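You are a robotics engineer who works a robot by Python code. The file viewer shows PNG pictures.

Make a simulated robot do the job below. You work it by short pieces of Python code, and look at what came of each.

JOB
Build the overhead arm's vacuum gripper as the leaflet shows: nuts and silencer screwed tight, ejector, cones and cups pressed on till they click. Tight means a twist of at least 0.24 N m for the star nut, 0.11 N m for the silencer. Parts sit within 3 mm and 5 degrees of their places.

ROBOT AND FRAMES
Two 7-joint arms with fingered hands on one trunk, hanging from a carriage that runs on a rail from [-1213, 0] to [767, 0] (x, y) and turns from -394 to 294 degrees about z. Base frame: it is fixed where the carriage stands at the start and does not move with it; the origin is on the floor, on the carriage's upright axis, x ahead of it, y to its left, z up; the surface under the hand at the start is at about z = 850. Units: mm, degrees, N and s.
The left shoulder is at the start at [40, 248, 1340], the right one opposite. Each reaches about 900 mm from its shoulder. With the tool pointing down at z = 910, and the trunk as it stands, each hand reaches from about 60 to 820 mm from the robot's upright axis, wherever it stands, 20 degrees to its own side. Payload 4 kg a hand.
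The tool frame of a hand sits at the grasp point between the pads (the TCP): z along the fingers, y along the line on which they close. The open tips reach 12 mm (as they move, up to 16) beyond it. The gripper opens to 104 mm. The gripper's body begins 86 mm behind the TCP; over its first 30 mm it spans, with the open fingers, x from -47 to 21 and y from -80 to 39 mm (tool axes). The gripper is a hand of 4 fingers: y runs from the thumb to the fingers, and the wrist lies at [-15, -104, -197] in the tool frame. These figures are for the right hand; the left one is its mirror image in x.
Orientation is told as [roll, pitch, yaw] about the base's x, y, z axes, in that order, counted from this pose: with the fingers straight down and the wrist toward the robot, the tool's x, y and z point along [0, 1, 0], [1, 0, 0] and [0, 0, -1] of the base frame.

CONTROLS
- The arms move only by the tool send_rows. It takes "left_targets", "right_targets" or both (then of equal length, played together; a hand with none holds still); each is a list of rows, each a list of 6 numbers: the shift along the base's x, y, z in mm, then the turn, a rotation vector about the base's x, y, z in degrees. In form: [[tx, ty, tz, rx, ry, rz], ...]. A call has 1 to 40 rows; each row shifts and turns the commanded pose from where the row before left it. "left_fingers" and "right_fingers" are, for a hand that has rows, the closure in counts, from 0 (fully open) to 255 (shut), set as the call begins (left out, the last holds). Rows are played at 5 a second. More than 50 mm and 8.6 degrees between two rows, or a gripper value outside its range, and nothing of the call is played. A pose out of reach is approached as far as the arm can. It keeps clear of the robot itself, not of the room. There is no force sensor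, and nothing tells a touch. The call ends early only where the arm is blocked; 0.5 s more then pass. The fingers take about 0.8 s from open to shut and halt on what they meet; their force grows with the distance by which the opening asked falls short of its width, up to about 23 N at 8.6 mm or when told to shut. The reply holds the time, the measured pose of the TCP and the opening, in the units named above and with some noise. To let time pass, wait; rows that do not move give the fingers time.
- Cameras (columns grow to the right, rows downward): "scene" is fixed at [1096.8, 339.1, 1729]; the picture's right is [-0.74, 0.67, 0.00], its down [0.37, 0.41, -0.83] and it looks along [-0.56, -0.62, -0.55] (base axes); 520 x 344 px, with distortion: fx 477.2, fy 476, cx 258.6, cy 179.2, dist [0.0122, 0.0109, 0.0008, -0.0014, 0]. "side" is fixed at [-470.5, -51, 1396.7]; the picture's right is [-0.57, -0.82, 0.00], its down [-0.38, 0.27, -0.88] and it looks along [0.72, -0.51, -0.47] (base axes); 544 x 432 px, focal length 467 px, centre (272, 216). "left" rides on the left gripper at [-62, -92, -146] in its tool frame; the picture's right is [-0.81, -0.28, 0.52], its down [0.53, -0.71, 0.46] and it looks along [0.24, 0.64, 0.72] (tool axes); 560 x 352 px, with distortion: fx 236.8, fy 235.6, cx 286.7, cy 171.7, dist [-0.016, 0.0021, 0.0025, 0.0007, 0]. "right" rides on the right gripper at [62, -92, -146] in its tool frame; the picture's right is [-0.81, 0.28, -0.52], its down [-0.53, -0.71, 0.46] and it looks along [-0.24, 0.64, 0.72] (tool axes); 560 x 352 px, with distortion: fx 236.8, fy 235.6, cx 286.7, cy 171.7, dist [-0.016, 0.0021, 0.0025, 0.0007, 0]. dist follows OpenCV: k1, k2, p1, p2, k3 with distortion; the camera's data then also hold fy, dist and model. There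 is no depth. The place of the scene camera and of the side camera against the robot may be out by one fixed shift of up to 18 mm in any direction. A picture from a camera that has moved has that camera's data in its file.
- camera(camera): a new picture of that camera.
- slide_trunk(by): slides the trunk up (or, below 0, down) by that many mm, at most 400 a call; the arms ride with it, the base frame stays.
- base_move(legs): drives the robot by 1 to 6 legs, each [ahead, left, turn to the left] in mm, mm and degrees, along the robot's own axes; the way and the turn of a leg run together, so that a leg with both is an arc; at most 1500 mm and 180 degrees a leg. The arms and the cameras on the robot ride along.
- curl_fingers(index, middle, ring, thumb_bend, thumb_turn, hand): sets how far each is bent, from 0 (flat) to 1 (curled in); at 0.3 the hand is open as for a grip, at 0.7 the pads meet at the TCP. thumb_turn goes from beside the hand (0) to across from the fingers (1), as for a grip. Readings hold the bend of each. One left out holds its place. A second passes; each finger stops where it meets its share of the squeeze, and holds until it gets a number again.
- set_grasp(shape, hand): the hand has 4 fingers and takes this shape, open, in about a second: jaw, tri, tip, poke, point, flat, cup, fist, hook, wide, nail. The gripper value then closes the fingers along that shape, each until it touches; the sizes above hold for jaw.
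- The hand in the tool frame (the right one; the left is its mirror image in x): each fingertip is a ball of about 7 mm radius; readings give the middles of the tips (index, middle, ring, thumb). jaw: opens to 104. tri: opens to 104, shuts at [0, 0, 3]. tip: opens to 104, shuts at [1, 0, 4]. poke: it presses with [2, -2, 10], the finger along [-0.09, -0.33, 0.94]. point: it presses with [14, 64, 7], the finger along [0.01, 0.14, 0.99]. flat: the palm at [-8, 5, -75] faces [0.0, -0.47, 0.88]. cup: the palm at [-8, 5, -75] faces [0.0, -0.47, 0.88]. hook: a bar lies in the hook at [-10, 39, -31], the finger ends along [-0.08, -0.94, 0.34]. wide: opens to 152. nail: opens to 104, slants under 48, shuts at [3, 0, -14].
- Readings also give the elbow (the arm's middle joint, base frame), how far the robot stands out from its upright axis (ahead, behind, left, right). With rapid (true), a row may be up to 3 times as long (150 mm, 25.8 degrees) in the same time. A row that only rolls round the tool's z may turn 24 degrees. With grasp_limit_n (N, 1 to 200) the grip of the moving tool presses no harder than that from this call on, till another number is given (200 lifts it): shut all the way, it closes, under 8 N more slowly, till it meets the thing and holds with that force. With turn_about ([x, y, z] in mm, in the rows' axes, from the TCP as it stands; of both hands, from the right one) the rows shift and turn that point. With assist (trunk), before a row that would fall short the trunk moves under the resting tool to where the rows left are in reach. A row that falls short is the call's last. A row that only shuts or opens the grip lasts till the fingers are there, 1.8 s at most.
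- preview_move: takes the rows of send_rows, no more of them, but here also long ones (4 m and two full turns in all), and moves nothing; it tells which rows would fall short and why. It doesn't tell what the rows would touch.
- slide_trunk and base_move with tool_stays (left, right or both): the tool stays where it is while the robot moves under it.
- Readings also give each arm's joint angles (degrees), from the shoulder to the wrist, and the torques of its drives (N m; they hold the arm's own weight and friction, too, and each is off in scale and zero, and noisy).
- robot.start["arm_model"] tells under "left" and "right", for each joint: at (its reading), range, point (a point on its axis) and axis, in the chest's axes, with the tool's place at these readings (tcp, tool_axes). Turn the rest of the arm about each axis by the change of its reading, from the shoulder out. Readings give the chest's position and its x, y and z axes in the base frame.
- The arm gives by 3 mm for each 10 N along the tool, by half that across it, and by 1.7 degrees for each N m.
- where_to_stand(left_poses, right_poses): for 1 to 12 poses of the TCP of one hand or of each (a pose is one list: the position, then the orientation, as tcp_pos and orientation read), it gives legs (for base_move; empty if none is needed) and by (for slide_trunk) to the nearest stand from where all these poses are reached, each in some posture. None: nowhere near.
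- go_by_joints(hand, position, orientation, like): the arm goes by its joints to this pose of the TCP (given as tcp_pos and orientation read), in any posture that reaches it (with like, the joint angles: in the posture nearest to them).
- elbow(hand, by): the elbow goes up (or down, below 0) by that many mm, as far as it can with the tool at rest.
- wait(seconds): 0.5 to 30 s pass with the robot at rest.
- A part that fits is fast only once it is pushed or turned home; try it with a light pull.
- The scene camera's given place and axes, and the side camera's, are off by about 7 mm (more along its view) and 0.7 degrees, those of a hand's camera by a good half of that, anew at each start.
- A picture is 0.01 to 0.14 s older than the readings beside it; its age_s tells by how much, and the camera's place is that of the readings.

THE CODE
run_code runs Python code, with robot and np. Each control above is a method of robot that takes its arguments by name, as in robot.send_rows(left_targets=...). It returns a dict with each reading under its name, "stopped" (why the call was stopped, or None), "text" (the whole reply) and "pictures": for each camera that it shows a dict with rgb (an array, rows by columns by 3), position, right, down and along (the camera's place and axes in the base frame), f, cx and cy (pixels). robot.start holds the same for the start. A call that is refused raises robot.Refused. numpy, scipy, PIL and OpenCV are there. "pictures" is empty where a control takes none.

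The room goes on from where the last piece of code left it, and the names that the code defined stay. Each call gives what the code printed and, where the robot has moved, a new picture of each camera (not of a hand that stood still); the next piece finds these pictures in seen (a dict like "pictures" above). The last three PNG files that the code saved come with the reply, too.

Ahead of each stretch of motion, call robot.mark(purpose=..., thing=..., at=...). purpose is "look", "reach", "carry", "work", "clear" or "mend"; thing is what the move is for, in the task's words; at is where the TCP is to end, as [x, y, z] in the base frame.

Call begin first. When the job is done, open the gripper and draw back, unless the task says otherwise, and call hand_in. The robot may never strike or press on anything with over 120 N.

Request:
begin()

```text
The code runs in /workdir/runs/start0.
t: 0.0
left_tcp_pos: [451.7, -87.1, 1164.8]
left_orientation: [0.0, 0.0, 0.1]
left_grip_width: 103.5
left_shape: jaw
left_bend: [0.3, 0.3, 0.3, 0.3, 0.97]
left_fingertips: [[-6.0, 58.3, 2.4], [11.7, 59.1, 4.3], [27.9, 60.4, -0.6], [0.0, -59.5, 1.7]]
left_joint angles: [61.4, 3.1, -63.5, 108.7, 25.7, -115.2, 72.5]
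left_joint torques: [15.18, -3.15, 7.69, 2.83, -0.4, 0.02, -0.06]
left_elbow: [335.0, 240.2, 1197.5]
right_tcp_pos: [407.3, -492.0, 1147.4]
right_orientation: [0.1, 0.1, 0.0]
right_grip_width: 103.5
right_shape: jaw
right_bend: [0.3, 0.3, 0.3, 0.3, 0.97]
right_fingertips: [[6.0, 57.6, 2.3], [-10.7, 59.0, 4.7], [-28.7, 59.4, 0.7], [-0.1, -59.5, 1.0]]
right_joint angles: [-0.8, 146.6, -38.7, 124.6, 20.9, 7.3, 110.0]
right_joint torques: [5.15, 12.11, 3.31, -3.79, 0.31, -0.1, -0.03]
right_elbow: [69.0, -441.2, 1599.1]
trunk travel left (down, up): [-462.0, 301.0]
robot x, y, heading: [-4.7, 3.2, 0.1]
stands out: [528.0, 94.0, 318.0, 558.0]
chest position: [-0.5, -0.8, 1340.9]
chest axes: [[1.0, 0.0, 0.0], [0.0, 1.0, 0.0], [0.0, 0.0, 1.0]]
at 0 s; pictures: scene, right, left, side
```

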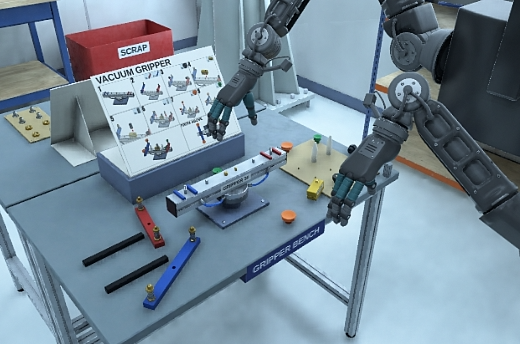

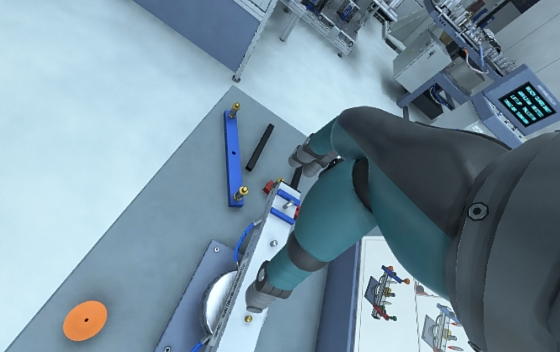

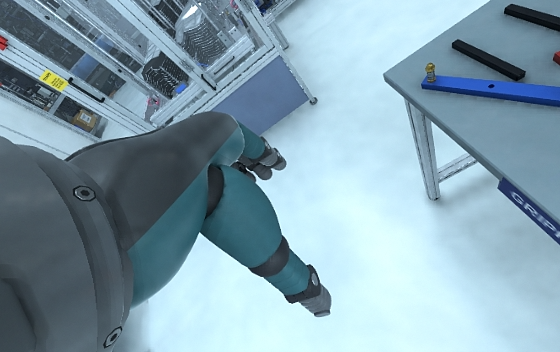

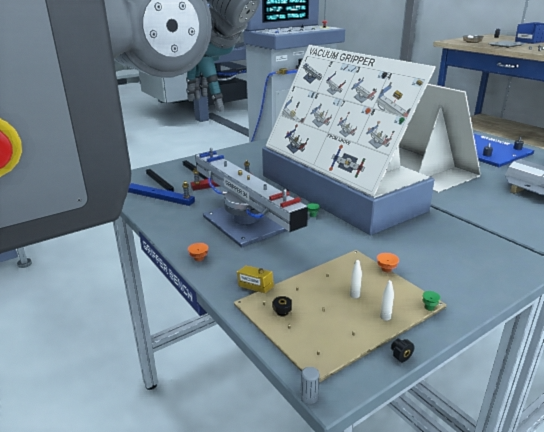

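```python
import cv2, json, os
from PIL import Image
print(robot.start.keys())
P=robot.start['pictures']
for k,v in P.items():
    print(k,{a:(b if a!='rgb' else b.shape) for a,b in v.items()})
def crop(img,x0,y0,x1,y1,s,name):
    c=img[y0:y1,x0:x1]
    c=cv2.resize(c,None,fx=s,fy=s,interpolation=cv2.INTER_LANCZOS4)
    Image.fromarray(c).save(name)
crop(P['scene']['rgb'],80,35,260,185,7,'a.png')
crop(P['side']['rgb'],255,35,445,205,6,'b.png')
print(robot.start['arm_model'])
```

```text
dict_keys(['stopped', 'text', 't', 'left_tcp_pos', 'left_orientation', 'left_grip_width', 'left_shape', 'left_bend', 'left_fingertips', 'left_joint angles', 'left_joint torques', 'left_elbow', 'right_tcp_pos', 'right_orientation', 'right_grip_width', 'right_shape', 'right_bend', 'right_fingertips', 'right_joint angles', 'right_joint torques', 'right_elbow', 'trunk travel left (down, up)', 'robot x, y, heading', 'stands out', 'chest position', 'chest axes', 'pictures', 'arm_model'])
scene {'position': array([1096.8,  339.1, 1729. ]), 'right': array([-0.7397,  0.6729,  0.    ]), 'down': array([ 0.3733,  0.4103, -0.832 ]), 'along': array([-0.5599, -0.6154, -0.5547]), 'f': 477.2, 'cx': 258.6, 'cy': 179.2, 'fy': 476.0, 'dist': array([ 0.0122,  0.0109,  0.0008, -0.0014,  0.    ]), 'model': 'radial', 'age_s': 0.029, 'rgb': (344, 520, 3)}
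right {'position': array([ 314.7, -429.5, 1294.9]), 'right': array([ 0.2746, -0.8111,  0.5165]), 'down': array([-0.7126, -0.5323, -0.457 ]), 'along': array([ 0.6455, -0.2426, -0.7241]), 'f': 236.8, 'cx': 286.7, 'cy': 171.7, 'fy': 235.6, 'dist': array([-0.016 ,  0.0021,  0.0025,  0.0007,  0.    ]), 'model': 'radial', 'age_s': 0.033, 'rgb': (352, 560, 3)}
left {'position': array([ 359.8, -150.6, 1311.5]), 'right': array([-0.2741, -0.8099, -0.5187]), 'down': array([-0.7143,  0.5326, -0.4542]), 'along': array([ 0.644 ,  0.246 , -0.7244]), 'f': 236.8, 'cx': 286.7, 'cy': 171.7, 'fy': 235.6, 'dist': array([-0.016 ,  0.0021,  0.0025,  0.0007,  0.    ]), 'model': 'radial', 'age_s': 0.049, 'rgb': (352, 560, 3)}
side {'position': array([-470.5,  -51. , 1396.7]), 'right': array([-0.5739, -0.819 ,  0.    ]), 'down': array([-0.384 ,  0.2691, -0.8832]), 'along': array([ 0.7233, -0.5069, -0.4689]), 'f': 467.2, 'cx': 272.0, 'cy': 216.0, 'age_s': 0.05, 'rgb': (432, 544, 3)}
{'left': {'at': [61.41, 3.15, -63.47, 108.73, 25.65, -115.17, 72.55], 'range': [[-66.0, 170.0], [-23.0, 147.0], [-147.0, 147.0], [2.0, 144.0], [-164.0, 164.0], [-115.0, 115.0], [-172.0, 172.0]], 'point': [[40.0, 176.5, 0.0], [40.0, 248.3, 0.0], [125.3, 253.6, -46.5], [332.4, 238.6, -143.7], [356.2, 134.2, -97.4], [347.0, -72.2, 22.7], [380.1, -72.2, -21.2]], 'axis': [[0.0, -1.0, 0.0], [0.4785, 0.0, 0.8781], [-0.8768, -0.0549, 0.4778], [-0.4066, -0.4459, -0.7974], [0.0383, 0.8637, -0.5026], [-0.7617, -0.3003, -0.5742], [-0.6017, -0.0009, 0.7987]], 'slides': [False, False, False, False, False, False, False], 'tcp': [451.4, -87.0, -174.6], 'tool_axes': [[-0.0009, 1.0, 0.0005], [1.0, 0.0009, -0.0001], [-0.0001, 0.0005, -1.0]]}, 'right': {'at': [-0.8, 146.65, -38.72, 124.58, 20.89, 7.3, 110.0], 'range': [[-66.0, 170.0], [-23.0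, 147.0], [-147.0, 147.0], [2.0, 144.0], [-164.0, 164.0], [-115.0, 115.0], [-172.0, 172.0]], 'point': [[40.0, -176.5, 0.0], [40.0, -248.3, 0.0], [41.1, -301.8, 81.3], [67.6, -442.7, 260.1], [152.5, -479.1, 188.9], [303.5, -507.3, 5.8], [336.6, -507.3, -38.1]], 'axis': [[0.0, -1.0, 0.0], [-0.9999, 0.0, 0.014], [0.0117, -0.5498, 0.8352], [0.6315, 0.6517, 0.4201], [0.6317, -0.1182, -0.7661], [0.7503, 0.3418, 0.5659], [0.6018, 0.0013, -0.7986]], 'slides': [False, False, False, False, False, False, False], 'tcp': [408.0, -492.0, -191.4], 'tool_axes': [[-0.0006, 1.0, 0.0011], [1.0, 0.0006, 0.0], [0.0, 0.0011, -1.0]]}}
at 0 s; pictures: a.png, b.png
```

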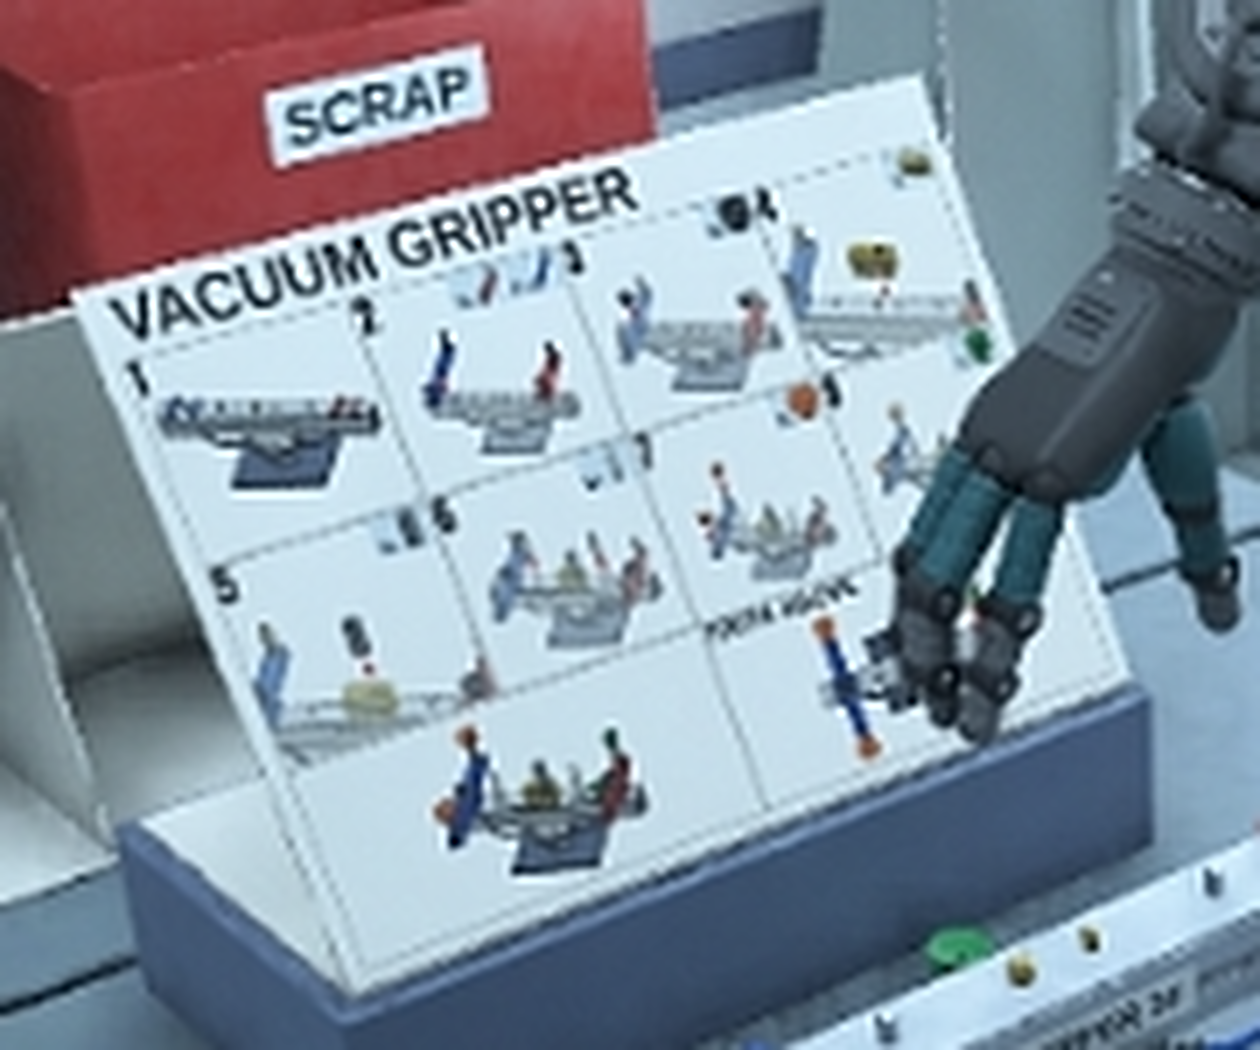

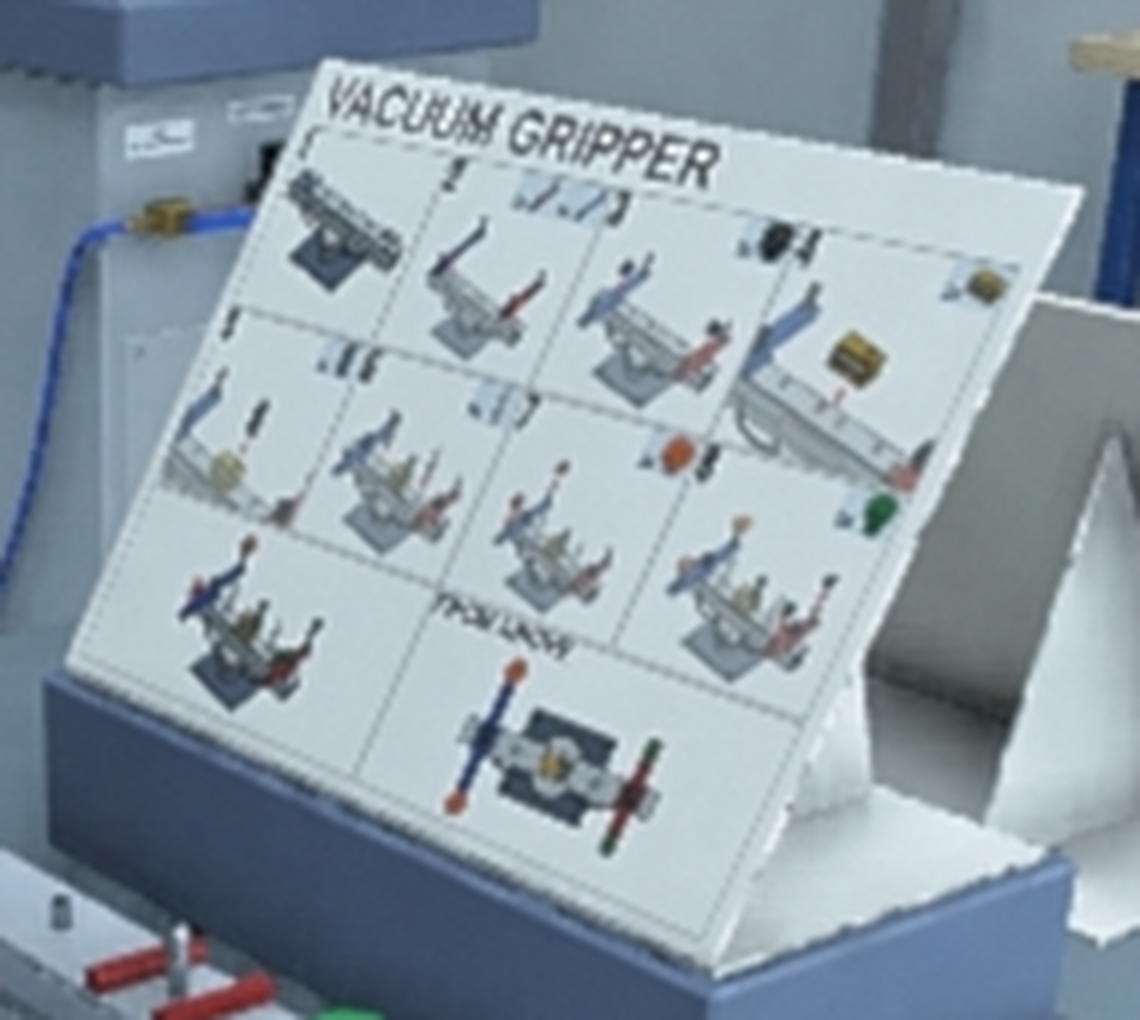

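```python
def snap(cam,n=1):
    acc=None
    for i in range(n):
        r=robot.camera(camera=cam); p=r['pictures'][cam]
        acc=p['rgb'].astype(np.float32) if acc is None else acc+p['rgb']
    p=dict(p); p['rgb']=np.clip(acc/n+0.5,0,255).astype(np.uint8); p['r']=r
    return p
S0=snap('scene',8); D0=snap('side',8); R0=snap('right',6); L0=snap('left',6)
def crop(img,x0,y0,x1,y1,s,name,grid=20):
    c=img[y0:y1,x0:x1]
    c=cv2.resize(c,None,fx=s,fy=s,interpolation=cv2.INTER_CUBIC).copy()
    if grid:
        for x in range((x0//grid+1)*grid,x1,grid):
            X=int((x-x0+0.5)*s); cv2.line(c,(X,0),(X,8),(255,255,0),1); cv2.putText(c,str(x),(X-12,20),0,0.4,(255,255,0),1)
        for y in range((y0//grid+1)*grid,y1,grid):
            Y=int((y-y0+0.5)*s); cv2.line(c,(0,Y),(8,Y),(255,255,0),1); cv2.putText(c,str(y),(10,Y+4),0,0.4,(255,255,0),1)
    Image.fromarray(c).save(name)
crop(S0['rgb'],70,120,400,330,4,'a.png')
crop(D0['rgb'],115,135,460,420,4,'b.png')
crop(R0['rgb'],40,80,460,352,3,'c.png')
print(S0['r']['t'], R0['r']['t'])
```

```text
Traceback (most recent call last):
  File "code2", line 22, in <module>
    print(S0['r']['t'], R0['r']['t'])
          ~~~~~~~^^^^^
KeyError: 't'
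at 0 s; pictures: a.png, b.png, c.png
```

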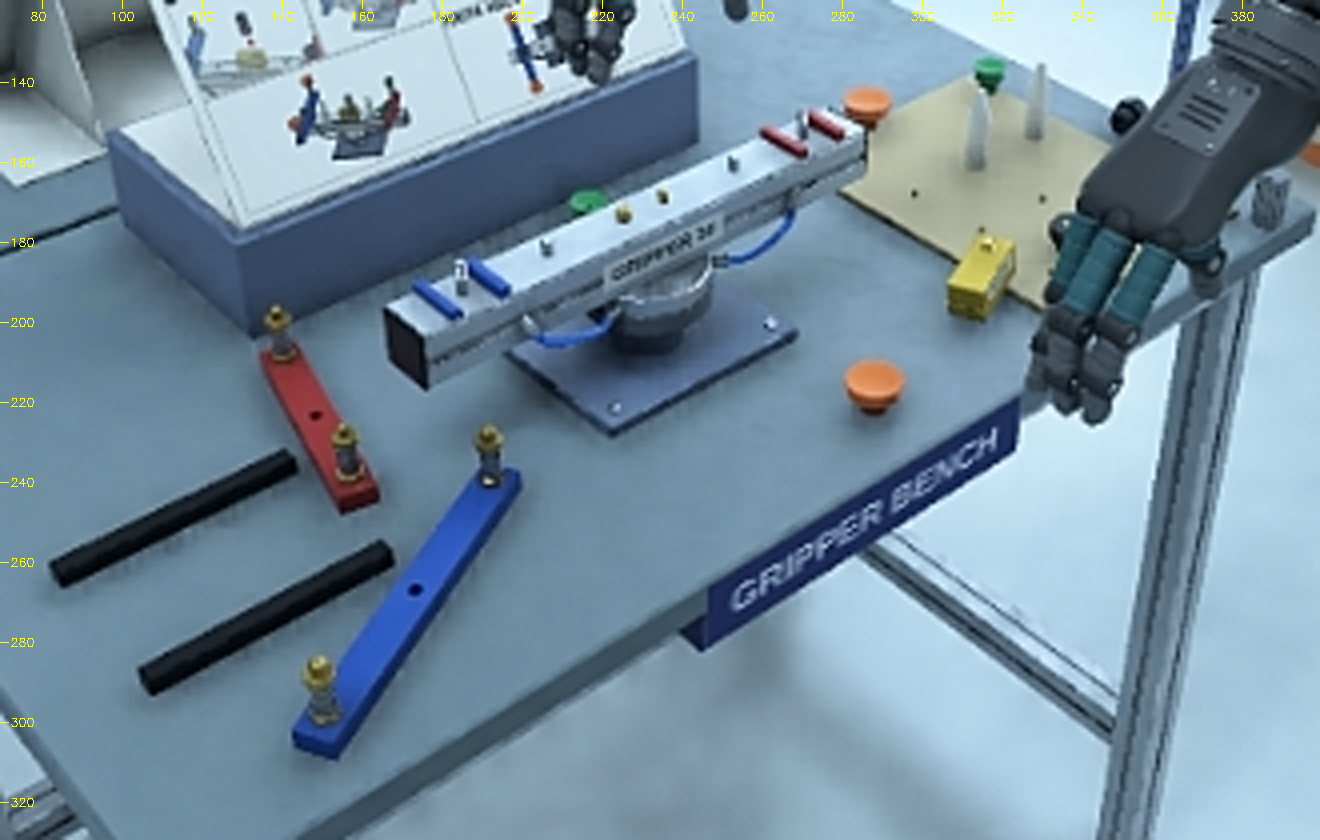

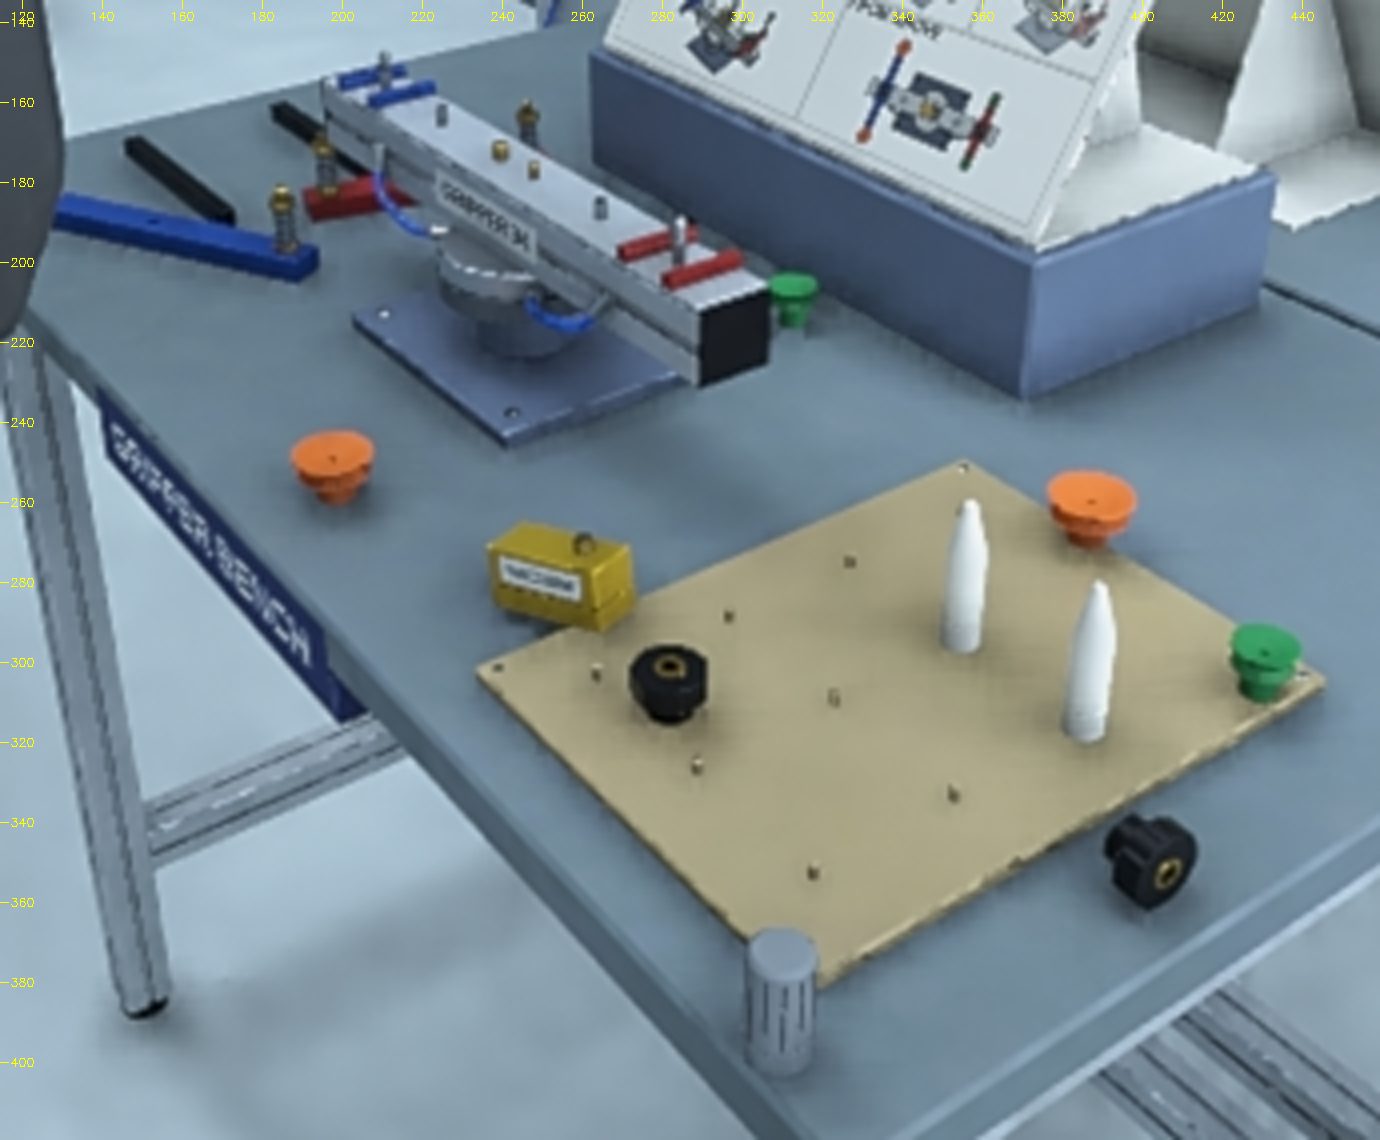

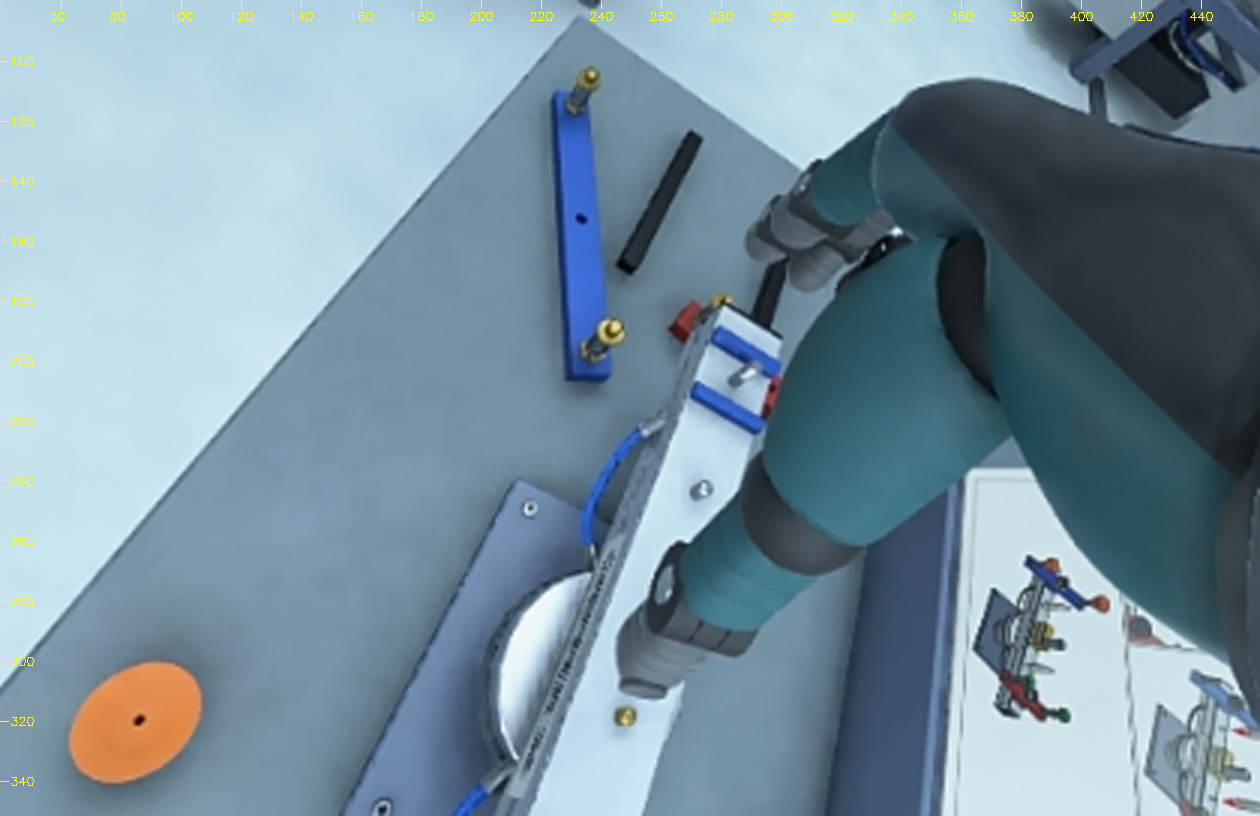

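```python
from scipy.spatial.transform import Rotation as Rot
from scipy.optimize import least_squares
np.set_printoptions(precision=1,suppress=True,linewidth=160)
def Kd(p):
    K=np.array([[p['f'],0,p['cx']],[0,p.get('fy',p['f']),p['cy']],[0,0,1.]])
    return K,np.array(p.get('dist',np.zeros(5)),float)
def Rm(p):
    R=np.array([p['right'],p['down'],p['along']],float)
    u,s,vt=np.linalg.svd(R); return u@vt
def proj(p,X):
    X=np.atleast_2d(np.array(X,float)); K,d=Kd(p)
    Xc=(X-np.array(p['position']))@Rm(p).T
    uv,_=cv2.projectPoints(Xc.reshape(-1,1,3),np.zeros(3),np.zeros(3),K,d)
    return uv.reshape(-1,2)
def ray(p,uv):
    K,d=Kd(p)
    n=cv2.undistortPoints(np.array(uv,float).reshape(1,1,2),K,d).ravel()
    v=Rm(p).T@np.array([n[0],n[1],1]); return np.array(p['position'],float),v/np.linalg.norm(v)
def onz(p,uv,z):
    o,v=ray(p,uv); return o+v*(z-o[2])/v[2]
def tri(obs):
    A=np.zeros((3,3));b=np.zeros(3)
    for p,uv in obs:
        o,v=ray(p,uv);M=np.eye(3)-np.outer(v,v);A+=M;b+=M@o
    X=np.linalg.solve(A,b)
    return X,[np.round(proj(p,X)[0]-uv,1).tolist() for p,uv in obs]
sa=lambda x,y:(70+x/4-0.5,120+y/4-0.5)
sb=lambda x,y:(115+x/4-0.5,135+y/4-0.5)
sc=lambda x,y:(40+x/3-0.5,80+y/3-0.5)
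F={
'studB_top':dict(S=sa(461,262),D=sb(385,55),R=sc(752,368)),
'studR_top':dict(S=sa(803,113),D=sb(681,217)),
'pinB':dict(S=sa(546,243),D=sb(442,108),R=sc(705,487)),
'pinR':dict(S=sa(733,159),D=sb(601,201)),
'brass1':dict(S=sa(624,211),D=sb(501,146)),
'brass2':dict(S=sa(663,193),D=sb(534,165),R=sc(626,715)),
'orange1':dict(S=sa(874,378),D=sb(333,457),R=sc(139,719)),
'orange2':dict(S=sa(867,100),D=sb(1091,500)),
'green1':dict(S=sa(588,202),D=sb(793,287)),
'green2':dict(S=sa(990,66),D=sb(1265,651)),
'cone1':dict(S=sa(983,86),D=sb(971,500)),
'cone2':dict(S=sa(1041,63),D=sb(1100,582)),
'bluehole':dict(S=sa(415,590),D=sb(154,221),R=sc(581,218)),
'bluenip1':dict(S=sa(488,428),D=sb(282,187),R=sc(614,326)),
'bluenip2':dict(S=sa(318,660),R=sc(592,72)),
'rednip1':dict(S=sa(344,426),D=sb(322,138)),
'rednip2':dict(S=sa(276,308),D=sb(528,103)),
'screw1':dict(S=sa(616,408),D=sb(385,314),R=sc(530,508)),
'screw2':dict(S=sa(771,323),D=sb(513,412),R=sc(382,808)),
'ejtop':dict(S=sa(988,240),D=sb(584,541)),
'sil':dict(S=sa(1274,176),D=sb(782,951)),
'nut2':dict(S=sa(1128,116),D=sb(1152,862)),
}
C={'S':S0,'D':D0,'R':R0}
for k,v in F.items():
    X,e=tri([(C[c],uv) for c,uv in v.items()]); print(k,X,e)
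```

```text
studB_top [ 531.3 -563.5 1000.8] [[3.1, 3.3], [-0.7, -1.3], [6.5, 1.0]]
studR_top [ 221.9 -568.9 1002.1] [[0.2, 0.5], [0.4, -0.7]]
pinB [ 462.9 -564.   986.8] [[2.5, 2.7], [-0.9, -1.2], [5.9, 1.5]]
pinR [ 292.1 -568.8  987.4] [[0.6, 1.2], [1.0, -1.6]]
brass1 [ 395.3 -569.5  984.9] [[0.7, 1.5], [1.1, -1.8]]
brass2 [ 359.6 -563.3  985.4] [[1.9, 2.2], [-1.2, -1.2], [6.4, 2.7]]
orange1 [ 302.3 -401.2  881.5] [[1.8, 1.6], [-0.6, -2.1], [4.0, 2.5]]
orange2 [  32.5 -683.1  891.6] [[0.4, 0.9], [0.9, -1.5]]
green1 [ 312.3 -725.   883. ] [[0.6, 1.4], [1.0, -1.8]]
green2 [ -95.3 -652.8  892.5] [[0.3, 0.6], [0.7, -1.2]]
cone1 [   9.2 -571.8  944.5] [[0.3, 0.5], [0.6, -0.9]]
cone2 [ -64.5 -572.2  941.6] [[-0.0, -0.0], [-0.0, 0.1]]
bluehole [ 659.3 -447.   869.9] [[3.8, 2.8], [-0.7, -1.5], [4.6, 1.1]]
bluenip1 [ 562.4 -499.4  916.1] [[3.4, 2.7], [-0.9, -1.4], [5.3, 1.2]]
bluenip2 [ 754.7 -392.6  918. ] [[4.7, 2.6], [5.2, -0.7]]
rednip1 [ 634.  -571.2  913.2] [[1.5, 2.9], [1.7, -2.7]]
rednip2 [ 600.  -716.8  916.8] [[1.1, 2.5], [1.3, -2.4]]
screw1 [ 451.5 -510.   868.6] [[2.1, 2.0], [-1.2, -1.5], [4.0, 2.1]]
screw2 [ 302.5 -510.1  870.6] [[1.7, 1.8], [-1.2, -1.6], [4.4, 3.1]]
ejtop [ 132.8 -450.1  902.7] [[0.6, 0.9], [1.1, -1.5]]
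sil [-116.2 -362.6  902. ] [[-0.2, -0.3], [-0.5, 0.7]]
nut2 [-142.5 -529.1  875. ] [[0.3, 0.4], [0.6, -1.0]]
at 0 s; pictures: none, as the robot has not moved
```

```python
AM=robot.start['arm_model']
R_DOWN=np.array([[0,1,0],[1,0,0],[0,0,-1.]]).T
def ori2R(o): return Rot.from_euler('xyz',o,degrees=True).as_matrix()@R_DOWN
def R2ori(R): return Rot.from_matrix(R@R_DOWN.T).as_euler('xyz',degrees=True)
def rotm(ax,deg):
    ax=np.array(ax,float); return Rot.from_rotvec(ax/np.linalg.norm(ax)*np.radians(deg)).as_matrix()
def _rod(a,t):
    K=np.array([[0,-a[2],a[1]],[a[2],0,-a[0]],[-a[1],a[0],0]]); return np.eye(3)+np.sin(t)*K+(1-np.cos(t))*K@K
_M={h:dict(at=np.array(m['at']),pt=np.array(m['point']),ax=np.array(m['axis'])/np.linalg.norm(m['axis'],axis=1)[:,None],tcp=np.array(m['tcp']),R=np.array(m['tool_axes']).T,rg=np.array(m['range'])) for h,m in AM.items()}
def fk(h,q,stand=(0,0,1340.9)):
    m=_M[h]; R=rotm([0,0,1],stand[1]); t=np.array([stand[0],0,stand[2]],float); pts=[];axs=[]
    for i in range(7):
        pts.append(R@m['pt'][i]+t); axs.append(R@m['ax'][i])
        Ri=_rod(m['ax'][i],np.radians(q[i]-m['at'][i]))
        t=t+R@(m['pt'][i]-Ri@m['pt'][i]); R=R@Ri
    return R@m['tcp']+t,R@m['R'],np.array(pts),np.array(axs)
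def ik(h,p,Rt,q0,stand,it=60,center=0.02):
    m=_M[h]; q=np.array(q0,float); lo,hi=m['rg'][:,0]+2,m['rg'][:,1]-2; mid=(lo+hi)/2
    for k in range(it):
        P_,R_,pts,axs=fk(h,q,stand)
        e=np.r_[(p-P_),200*Rot.from_matrix(Rt@R_.T).as_rotvec()]
        J=np.vstack([np.cross(axs,P_-pts).T,200*axs.T])
        free=np.ones(7)
        for rep in range(3):
            Jf=J*free
            Ji=Jf.T@np.linalg.inv(Jf@Jf.T+100*np.eye(6))
            g=-center*((q-mid)/(hi-mid))**3*(k<it-15)*5
            dq=np.degrees(Ji@e+(np.eye(7)-Ji@Jf)@(g*free))
            bad=((q+dq>hi)&(q>=hi-1e-6))|((q+dq<lo)&(q<=lo+1e-6))
            if not bad.any(): break
            free[bad]=0
        dq*=min(1,15/max(1e-9,np.abs(dq).max())); q=np.clip(q+dq,lo,hi)
    P_,R_,pts,axs=fk(h,q,stand)
    return q,np.linalg.norm(p-P_)+200*np.linalg.norm(Rot.from_matrix(Rt@R_.T).as_rotvec())
qL0=np.array(robot.start['left_joint angles']); qR0=np.array(robot.start['right_joint angles'])
def yawrange(h,p,stand,qinit,y0=-90):
    q,e=ik(h,np.array(p,float),ori2R([0,0,y0]),qinit,stand,150)
    if e>2: return None
    out=[]
    for s in (1,-1):
        qq=q.copy(); y=y0
        while abs(y-y0)<300:
            q2,e=ik(h,np.array(p,float),ori2R([0,0,y+s*10]),qq,stand,25)
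            if e>2 or np.abs(q2-qq).max()>45: break
            qq=q2;y+=s*10
        out.append((y,np.round(qq).astype(int).tolist()))
    return np.round(q).astype(int).tolist(),out
for sx in (300,):
  for cz in (1340,1450):
    for h,qi in (('left',qL0),('right',qR0)):
        for p in ([531,-567,1010],[222,-567,1010],[377,-567,1050]):
            print(sx,cz,h,p,yawrange(h,p,(sx,-90,cz),qi))
```

```text
300 1340 left [531, -567, 1010] ([44, 52, -56, 109, 35, -70, 52], [(30, [81, 24, -97, 69, 76, -113, 164]), (-290, [81, 20, -98, 51, 97, -113, -168])])
300 1340 left [222, -567, 1010] ([60, 7, -75, 85, 24, -84, 71], [(-20, [64, -19, -70, 45, 22, -113, 122]), (-220, [70, -10, -63, 28, 91, -91, -97])])
300 1340 left [377, -567, 1050] ([61, 33, -71, 105, 33, -83, 66], [(40, [101, -9, -140, 47, 131, -101, 170]), (-290, [88, -3, -110, 34, 115, -113, -164])])
300 1340 right [531, -567, 1010] None
300 1340 right [222, -567, 1010] None
300 1340 right [377, -567, 1050] None
300 1450 left [531, -567, 1010] ([30, 44, -51, 99, 24, -60, 49], [(80, [61, -13, 48, 24, -58, -112, 165]), (-270, [66, 6, -71, 18, 74, -109, -168])])
300 1450 left [222, -567, 1010] ([44, 3, -67, 74, 7, -74, 65], [(-30, [55, -21, -71, 35, 12, -96, 116]), (-200, [59, -7, -60, 31, 84, -73, -86])])
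300 1450 left [377, -567, 1050] ([41, 27, -60, 97, 17, -76, 58], [(0, [35, -20, -19, 60, -41, -113, 105]), (-250, [69, -7, -67, 13, 84, -105, -141])])
300 1450 right [531, -567, 1010] None
300 1450 right [222, -567, 1010] None
300 1450 right [377, -567, 1050] None
at 0 s; pictures: none, as the robot has not moved
```

```python
p,R,pts,ax=fk('right',qL0); print(p,R2ori(R),pts[3])
p,R,pts,ax=fk('left',qL0); print(p,R2ori(R),pts[3])
p,R,pts,ax=fk('right',qR0); print(p,R2ori(R),pts[3])
p,R,pts,ax=fk('left',qR0); print(p,R2ori(R),pts[3])
for sx in (300,):
  for cz in (1340,1450):
    for h,qi in (('right',qL0),):
        for p in ([222,-567,1010],[377,-567,1050]):
            print(sx,cz,h,p,yawrange(h,p,(sx,-90,cz),qi))
def track(h,q,stand,poses,n=20,verbose=True):
    p0,R0_,_,_=fk(h,q,stand)
    for p1,o in poses:
        R1=ori2R(o) if np.shape(o)==(3,) else o; rv=Rot.from_matrix(R1@R0_.T).as_rotvec(); worst=0
        for i in range(1,n+1):
            q,e=ik(h,p0+(np.array(p1)-p0)*i/n,Rot.from_rotvec(rv*i/n).as_matrix()@R0_,q,stand,25); worst=max(worst,e)
        p0=np.array(p1,float);R0_=R1
        if verbose: print(p1,np.round(R2ori(R1)),'err',round(worst,1),np.round(q),'elbow',fk(h,q,stand)[2][3])
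    return q
track('right',qR0,(300,-90,1341),[([50,-420,1000],[0,0,-90]),([50,-420,880],[0,0,-90]),([222,-567,1060],[0,0,-90])])
```

```text
[ 451.1   87.2 1166. ] [-0.1  0.1  0. ] [ 332.3 -238.4 1197.1]
[ 451.   -87.3 1166. ] [ 0.1  0.1 -0. ] [ 332.4  238.3 1197.1]
[ 408.  -491.6 1149.3] [0.1 0.  0.1] [  67.6 -442.9 1600.8]
[ 407.9  491.6 1149.1] [-0.1 -0.  -0. ] [  67.6  443.  1600.8]
300 1340 right [222, -567, 1010] ([53, 31, -67, 103, 27, -81, 63], [(110, [81, -5, -102, 27, 104, -113, -166]), (-220, [95, -10, -139, 43, 128, -100, 170])])
300 1340 right [377, -567, 1050] ([67, 9, -78, 87, 32, -86, 74], [(50, [79, -19, -62, 10, 91, -99, -111]), (-170, [78, -20, -87, 38, 52, -113, 135])])
300 1450 right [222, -567, 1010] ([35, 24, -58, 93, 12, -71, 57], [(50, [62, 2, -61, 26, 86, -95, -121]), (-210, [52, -21, -14, 27, -23, -112, 142])])
300 1450 right [377, -567, 1050] ([48, 5, -69, 79, 12, -79, 66], [(30, [64, -9, -61, 27, 87, -81, -93]), (-150, [52, -20, -60, 45, 1, -104, 110])])
[50, -420, 1000] [  0.   0. -90.] err 0.0 [ 18.  70. -43. 136.  27. -70.  64.] elbow [-245.3 -102.7 1222.5]
[50, -420, 880] [  0.   0. -90.] err 0.0 [  9.  61. -48. 122.  11. -59.  65.] elbow [-219.7  -88.5 1167.2]
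[222, -567, 1060] [  0.   0. -90.] err 0.0 [ 55.  31. -62. 106.  30. -87.  61.] elbow [ -90.6 -287.7 1184.2]
at 0 s; pictures: none, as the robot has not moved
```

```python
LOG=[]   # calibration views
ST={'r':robot.start}
def upd(r):
    ST['r']=r
    if r.get('stopped'): print('STOPPED:',r['stopped'])
    return r
def pose(h,r=None):
    r=r or ST['r']; return np.array(r[h+'_tcp_pos'],float),ori2R(r[h+'_orientation'])
def show(h=None):
    r=ST['r']
    for hh in ([h] if h else ['left','right']):
        print(hh,r[hh+'_tcp_pos'],r[hh+'_orientation'],'w',r[hh+'_grip_width'],'q',r[hh+'_joint angles'])
    print('chest',r['chest position'],'t',r['t'])
print(S0['r'].keys(), S0['r']['text'])
V={'S0':S0,'D0':D0,'R0':R0,'L0':L0}
robot.mark(purpose='reach',thing='blue cross arm',at=[213,-452,1165])
r=upd(robot.base_move(legs=[[300,0,0],[0,0,-90]])); print(r['text'])
```

```text
dict_keys(['stopped', 'text', 'taken', 'pictures']) taken
t: 5.7
left_tcp_pos: [218.3, -452.2, 1164.7]
left_orientation: [0.1, 0.0, -89.2]
left_grip_width: 103.5
left_shape: jaw
left_bend: [0.3, 0.3, 0.3, 0.3, 0.97]
left_fingertips: [[-6.0, 58.3, 2.4], [11.7, 59.1, 4.3], [27.9, 60.4, -0.6], [0.0, -59.5, 1.7]]
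left_joint angles: [61.4, 3.1, -63.5, 108.7, 25.6, -115.2, 72.5]
left_joint torques: [14.9, -2.94, 7.43, 3.22, -0.42, 0.08, -0.01]
left_elbow: [545.8, -330.1, 1195.2]
right_tcp_pos: [-186.7, -415.5, 1148.0]
right_orientation: [0.2, 0.0, -89.2]
right_grip_width: 103.5
right_shape: jaw
right_bend: [0.3, 0.3, 0.3, 0.3, 0.97]
right_fingertips: [[6.0, 57.6, 2.3], [-10.7, 59.0, 4.7], [-28.7, 59.4, 0.7], [-0.1, -59.5, 1.0]]
right_joint angles: [-0.7, 146.6, -38.8, 124.6, 20.9, 7.3, 110.0]
right_joint torques: [4.58, 12.33, 3.44, -3.9, 0.35, -0.02, 0.01]
right_elbow: [-143.7, -74.1, 1597.3]
trunk travel left (down, up): [-462.0, 301.0]
robot x, y, heading: [297.8, 2.6, -89.4]
stands out: [527.0, 94.0, 318.0, 558.0]
chest position: [300.5, 0.4, 1339.8]
chest axes: [[0.0153, -0.9999, 0.0], [0.9999, 0.0153, -0.0001], [0.0001, 0.0, 1.0]]
at 6 s; pictures: scene, right, left, side
```

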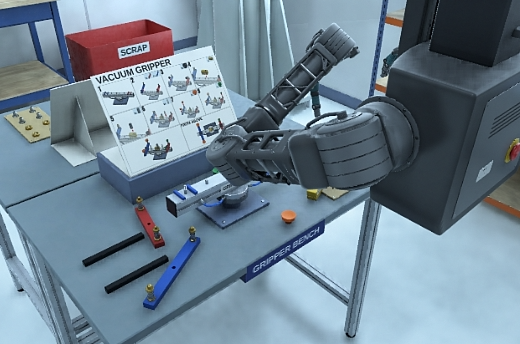

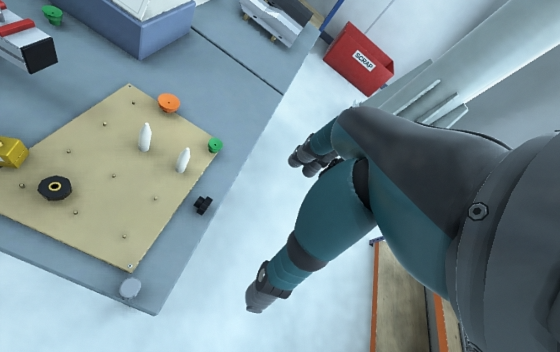

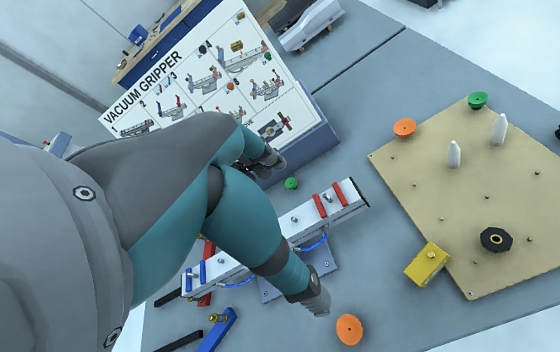

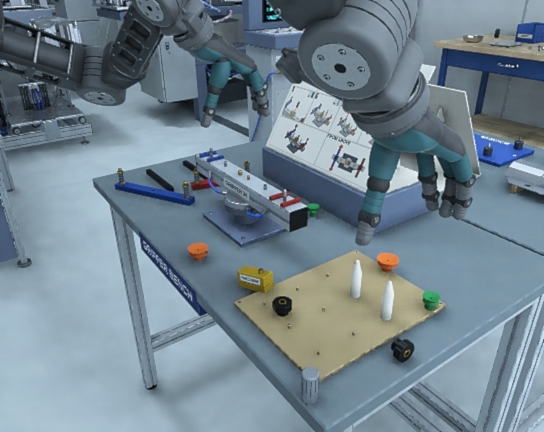

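```python
def snap(cam,n=6):
    ps=[robot.camera(camera=cam)['pictures'][cam] for i in range(n)]
    p=dict(ps[-1]); 
    f=np.mean([q['rgb'].astype(np.float32) for q in ps],0); p['rgb']=np.clip(f+0.5,0,255).astype(np.uint8); p['cam']=cam
    for k in ('position','right','down','along'): p[k]=np.mean([q[k] for q in ps],0)
    p['sd']=np.std([q['position'] for q in ps],0)
    p['state']=ST['r']
    return p
for k,c in (('S0','scene'),('D0','side'),('R0','right'),('L0','left')): V[k]['cam']=c; V[k]['state']=robot.start
V['S1']=snap('scene');V['D1']=snap('side');V['R1']=snap('right',8);V['L1']=snap('left',8)
print(V['R1']['position'],V['R1']['sd'],V['L1']['position'],V['L1']['sd'])
crop(V['R1']['rgb'],0,0,280,330,4,'a.png')
crop(V['L1']['rgb'],280,70,560,352,4,'b.png')
crop(V['L1']['rgb'],90,0,345,180,5,'c.png')
```

```text
[-125.5 -321.5 1294.9] [0. 0. 0.] [ 156.  -362.3 1311.9] [0. 0. 0.]
at 6 s; pictures: a.png, b.png, c.png
```

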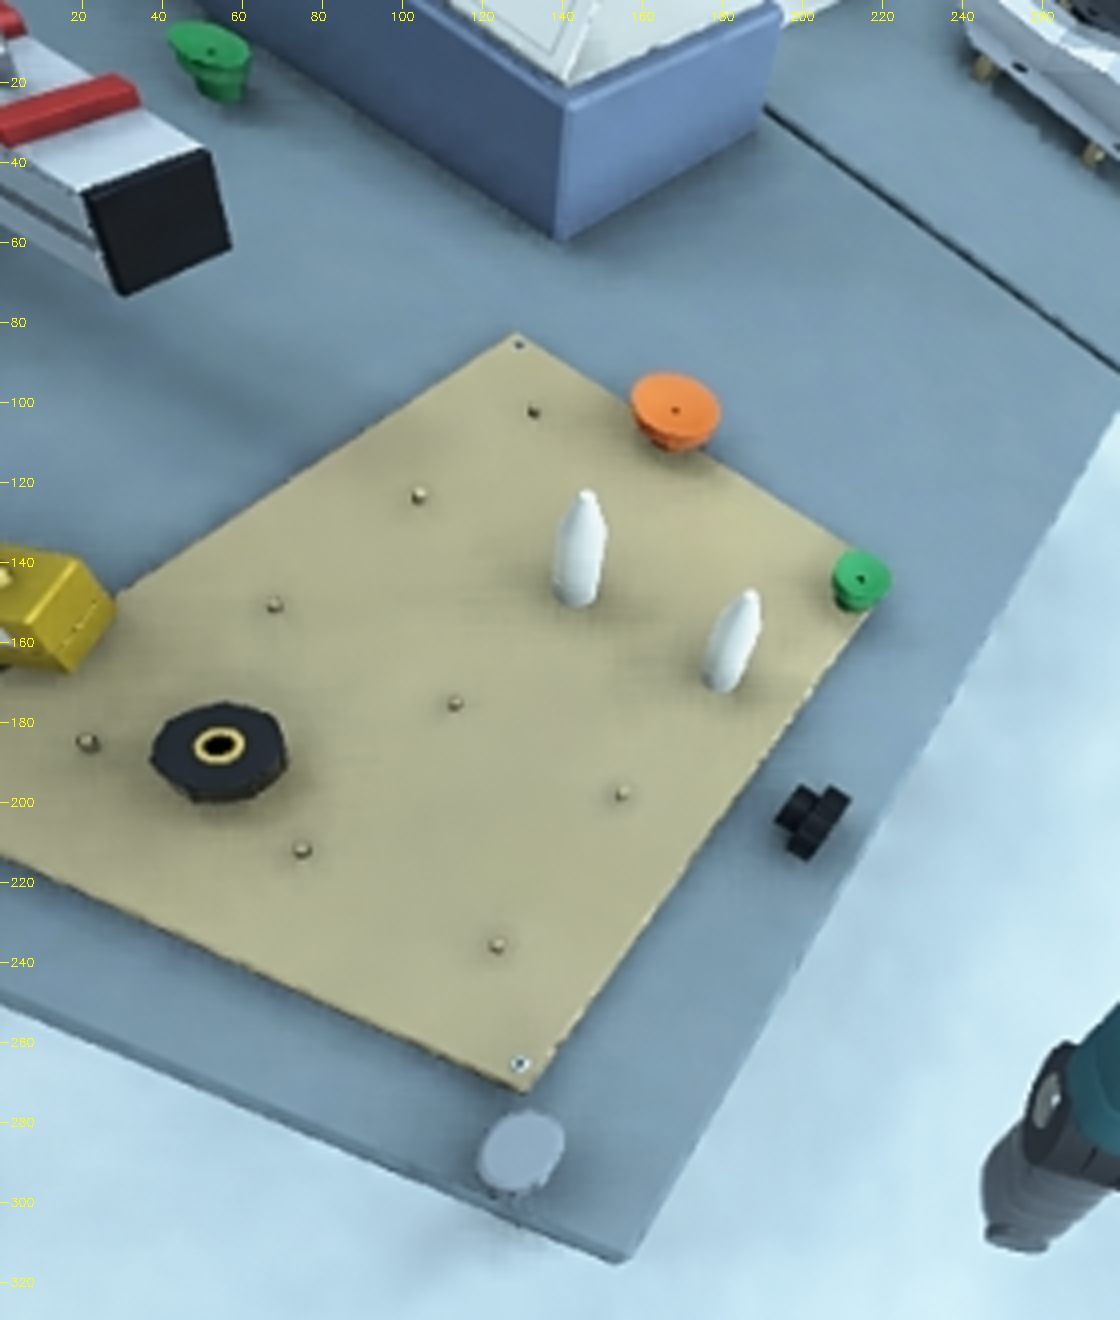

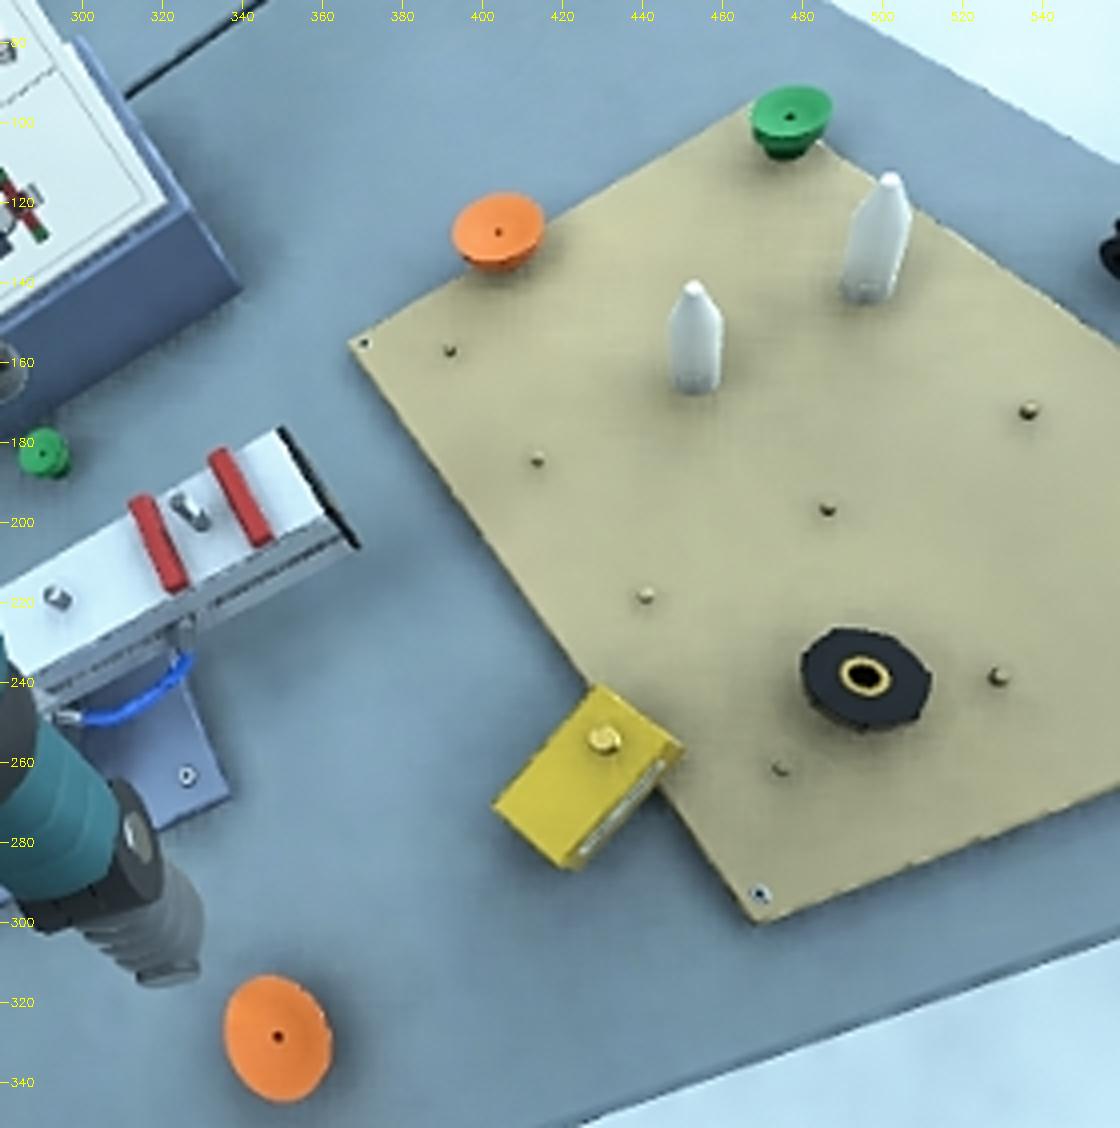

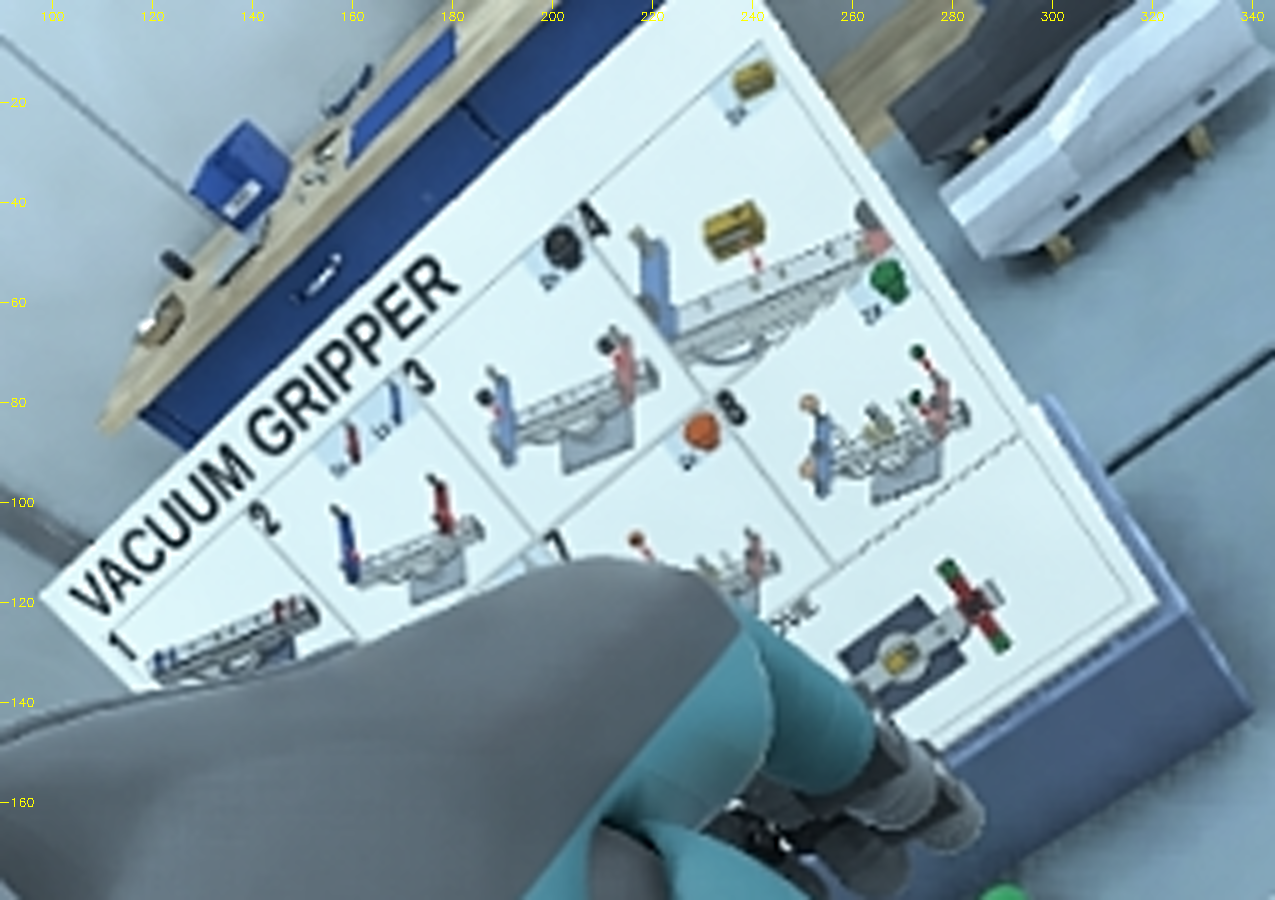

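```python
for k in ('R0','R1','L0','L1'):
    p=V[k]; h=p['cam']; t,R=pose(h,p['state']); print(k,np.round(R.T@(p['position']-t),2),np.round((Rm(p)@R),4).tolist())
crop(V['L1']['rgb'],130,200,370,352,5,'a.png')
crop(V['L0']['rgb'],370,0,560,215,5,'b.png')
crop(V['D1']['rgb'],85,50,330,260,5,'c.png')
```

```text
R0 [  62.8  -92.9 -147.2] [[-0.8102, 0.2737, -0.5184], [-0.5331, -0.7118, 0.4573], [-0.2439, 0.6468, 0.7226]]
R1 [  63.   -93.1 -146.7] [[-0.8086, 0.2753, -0.52], [-0.5352, -0.7113, 0.4557], [-0.2444, 0.6468, 0.7225]]
L0 [ -63.3  -92.  -146.7] [[-0.8094, -0.2755, 0.5187], [0.5338, -0.7133, 0.4541], [0.2449, 0.6444, 0.7244]]
L1 [ -60.8  -90.8 -147.3] [[-0.8113, -0.2735, 0.5167], [0.531, -0.7146, 0.4554], [0.2447, 0.6438, 0.725]]
at 6 s; pictures: a.png, b.png, c.png
```

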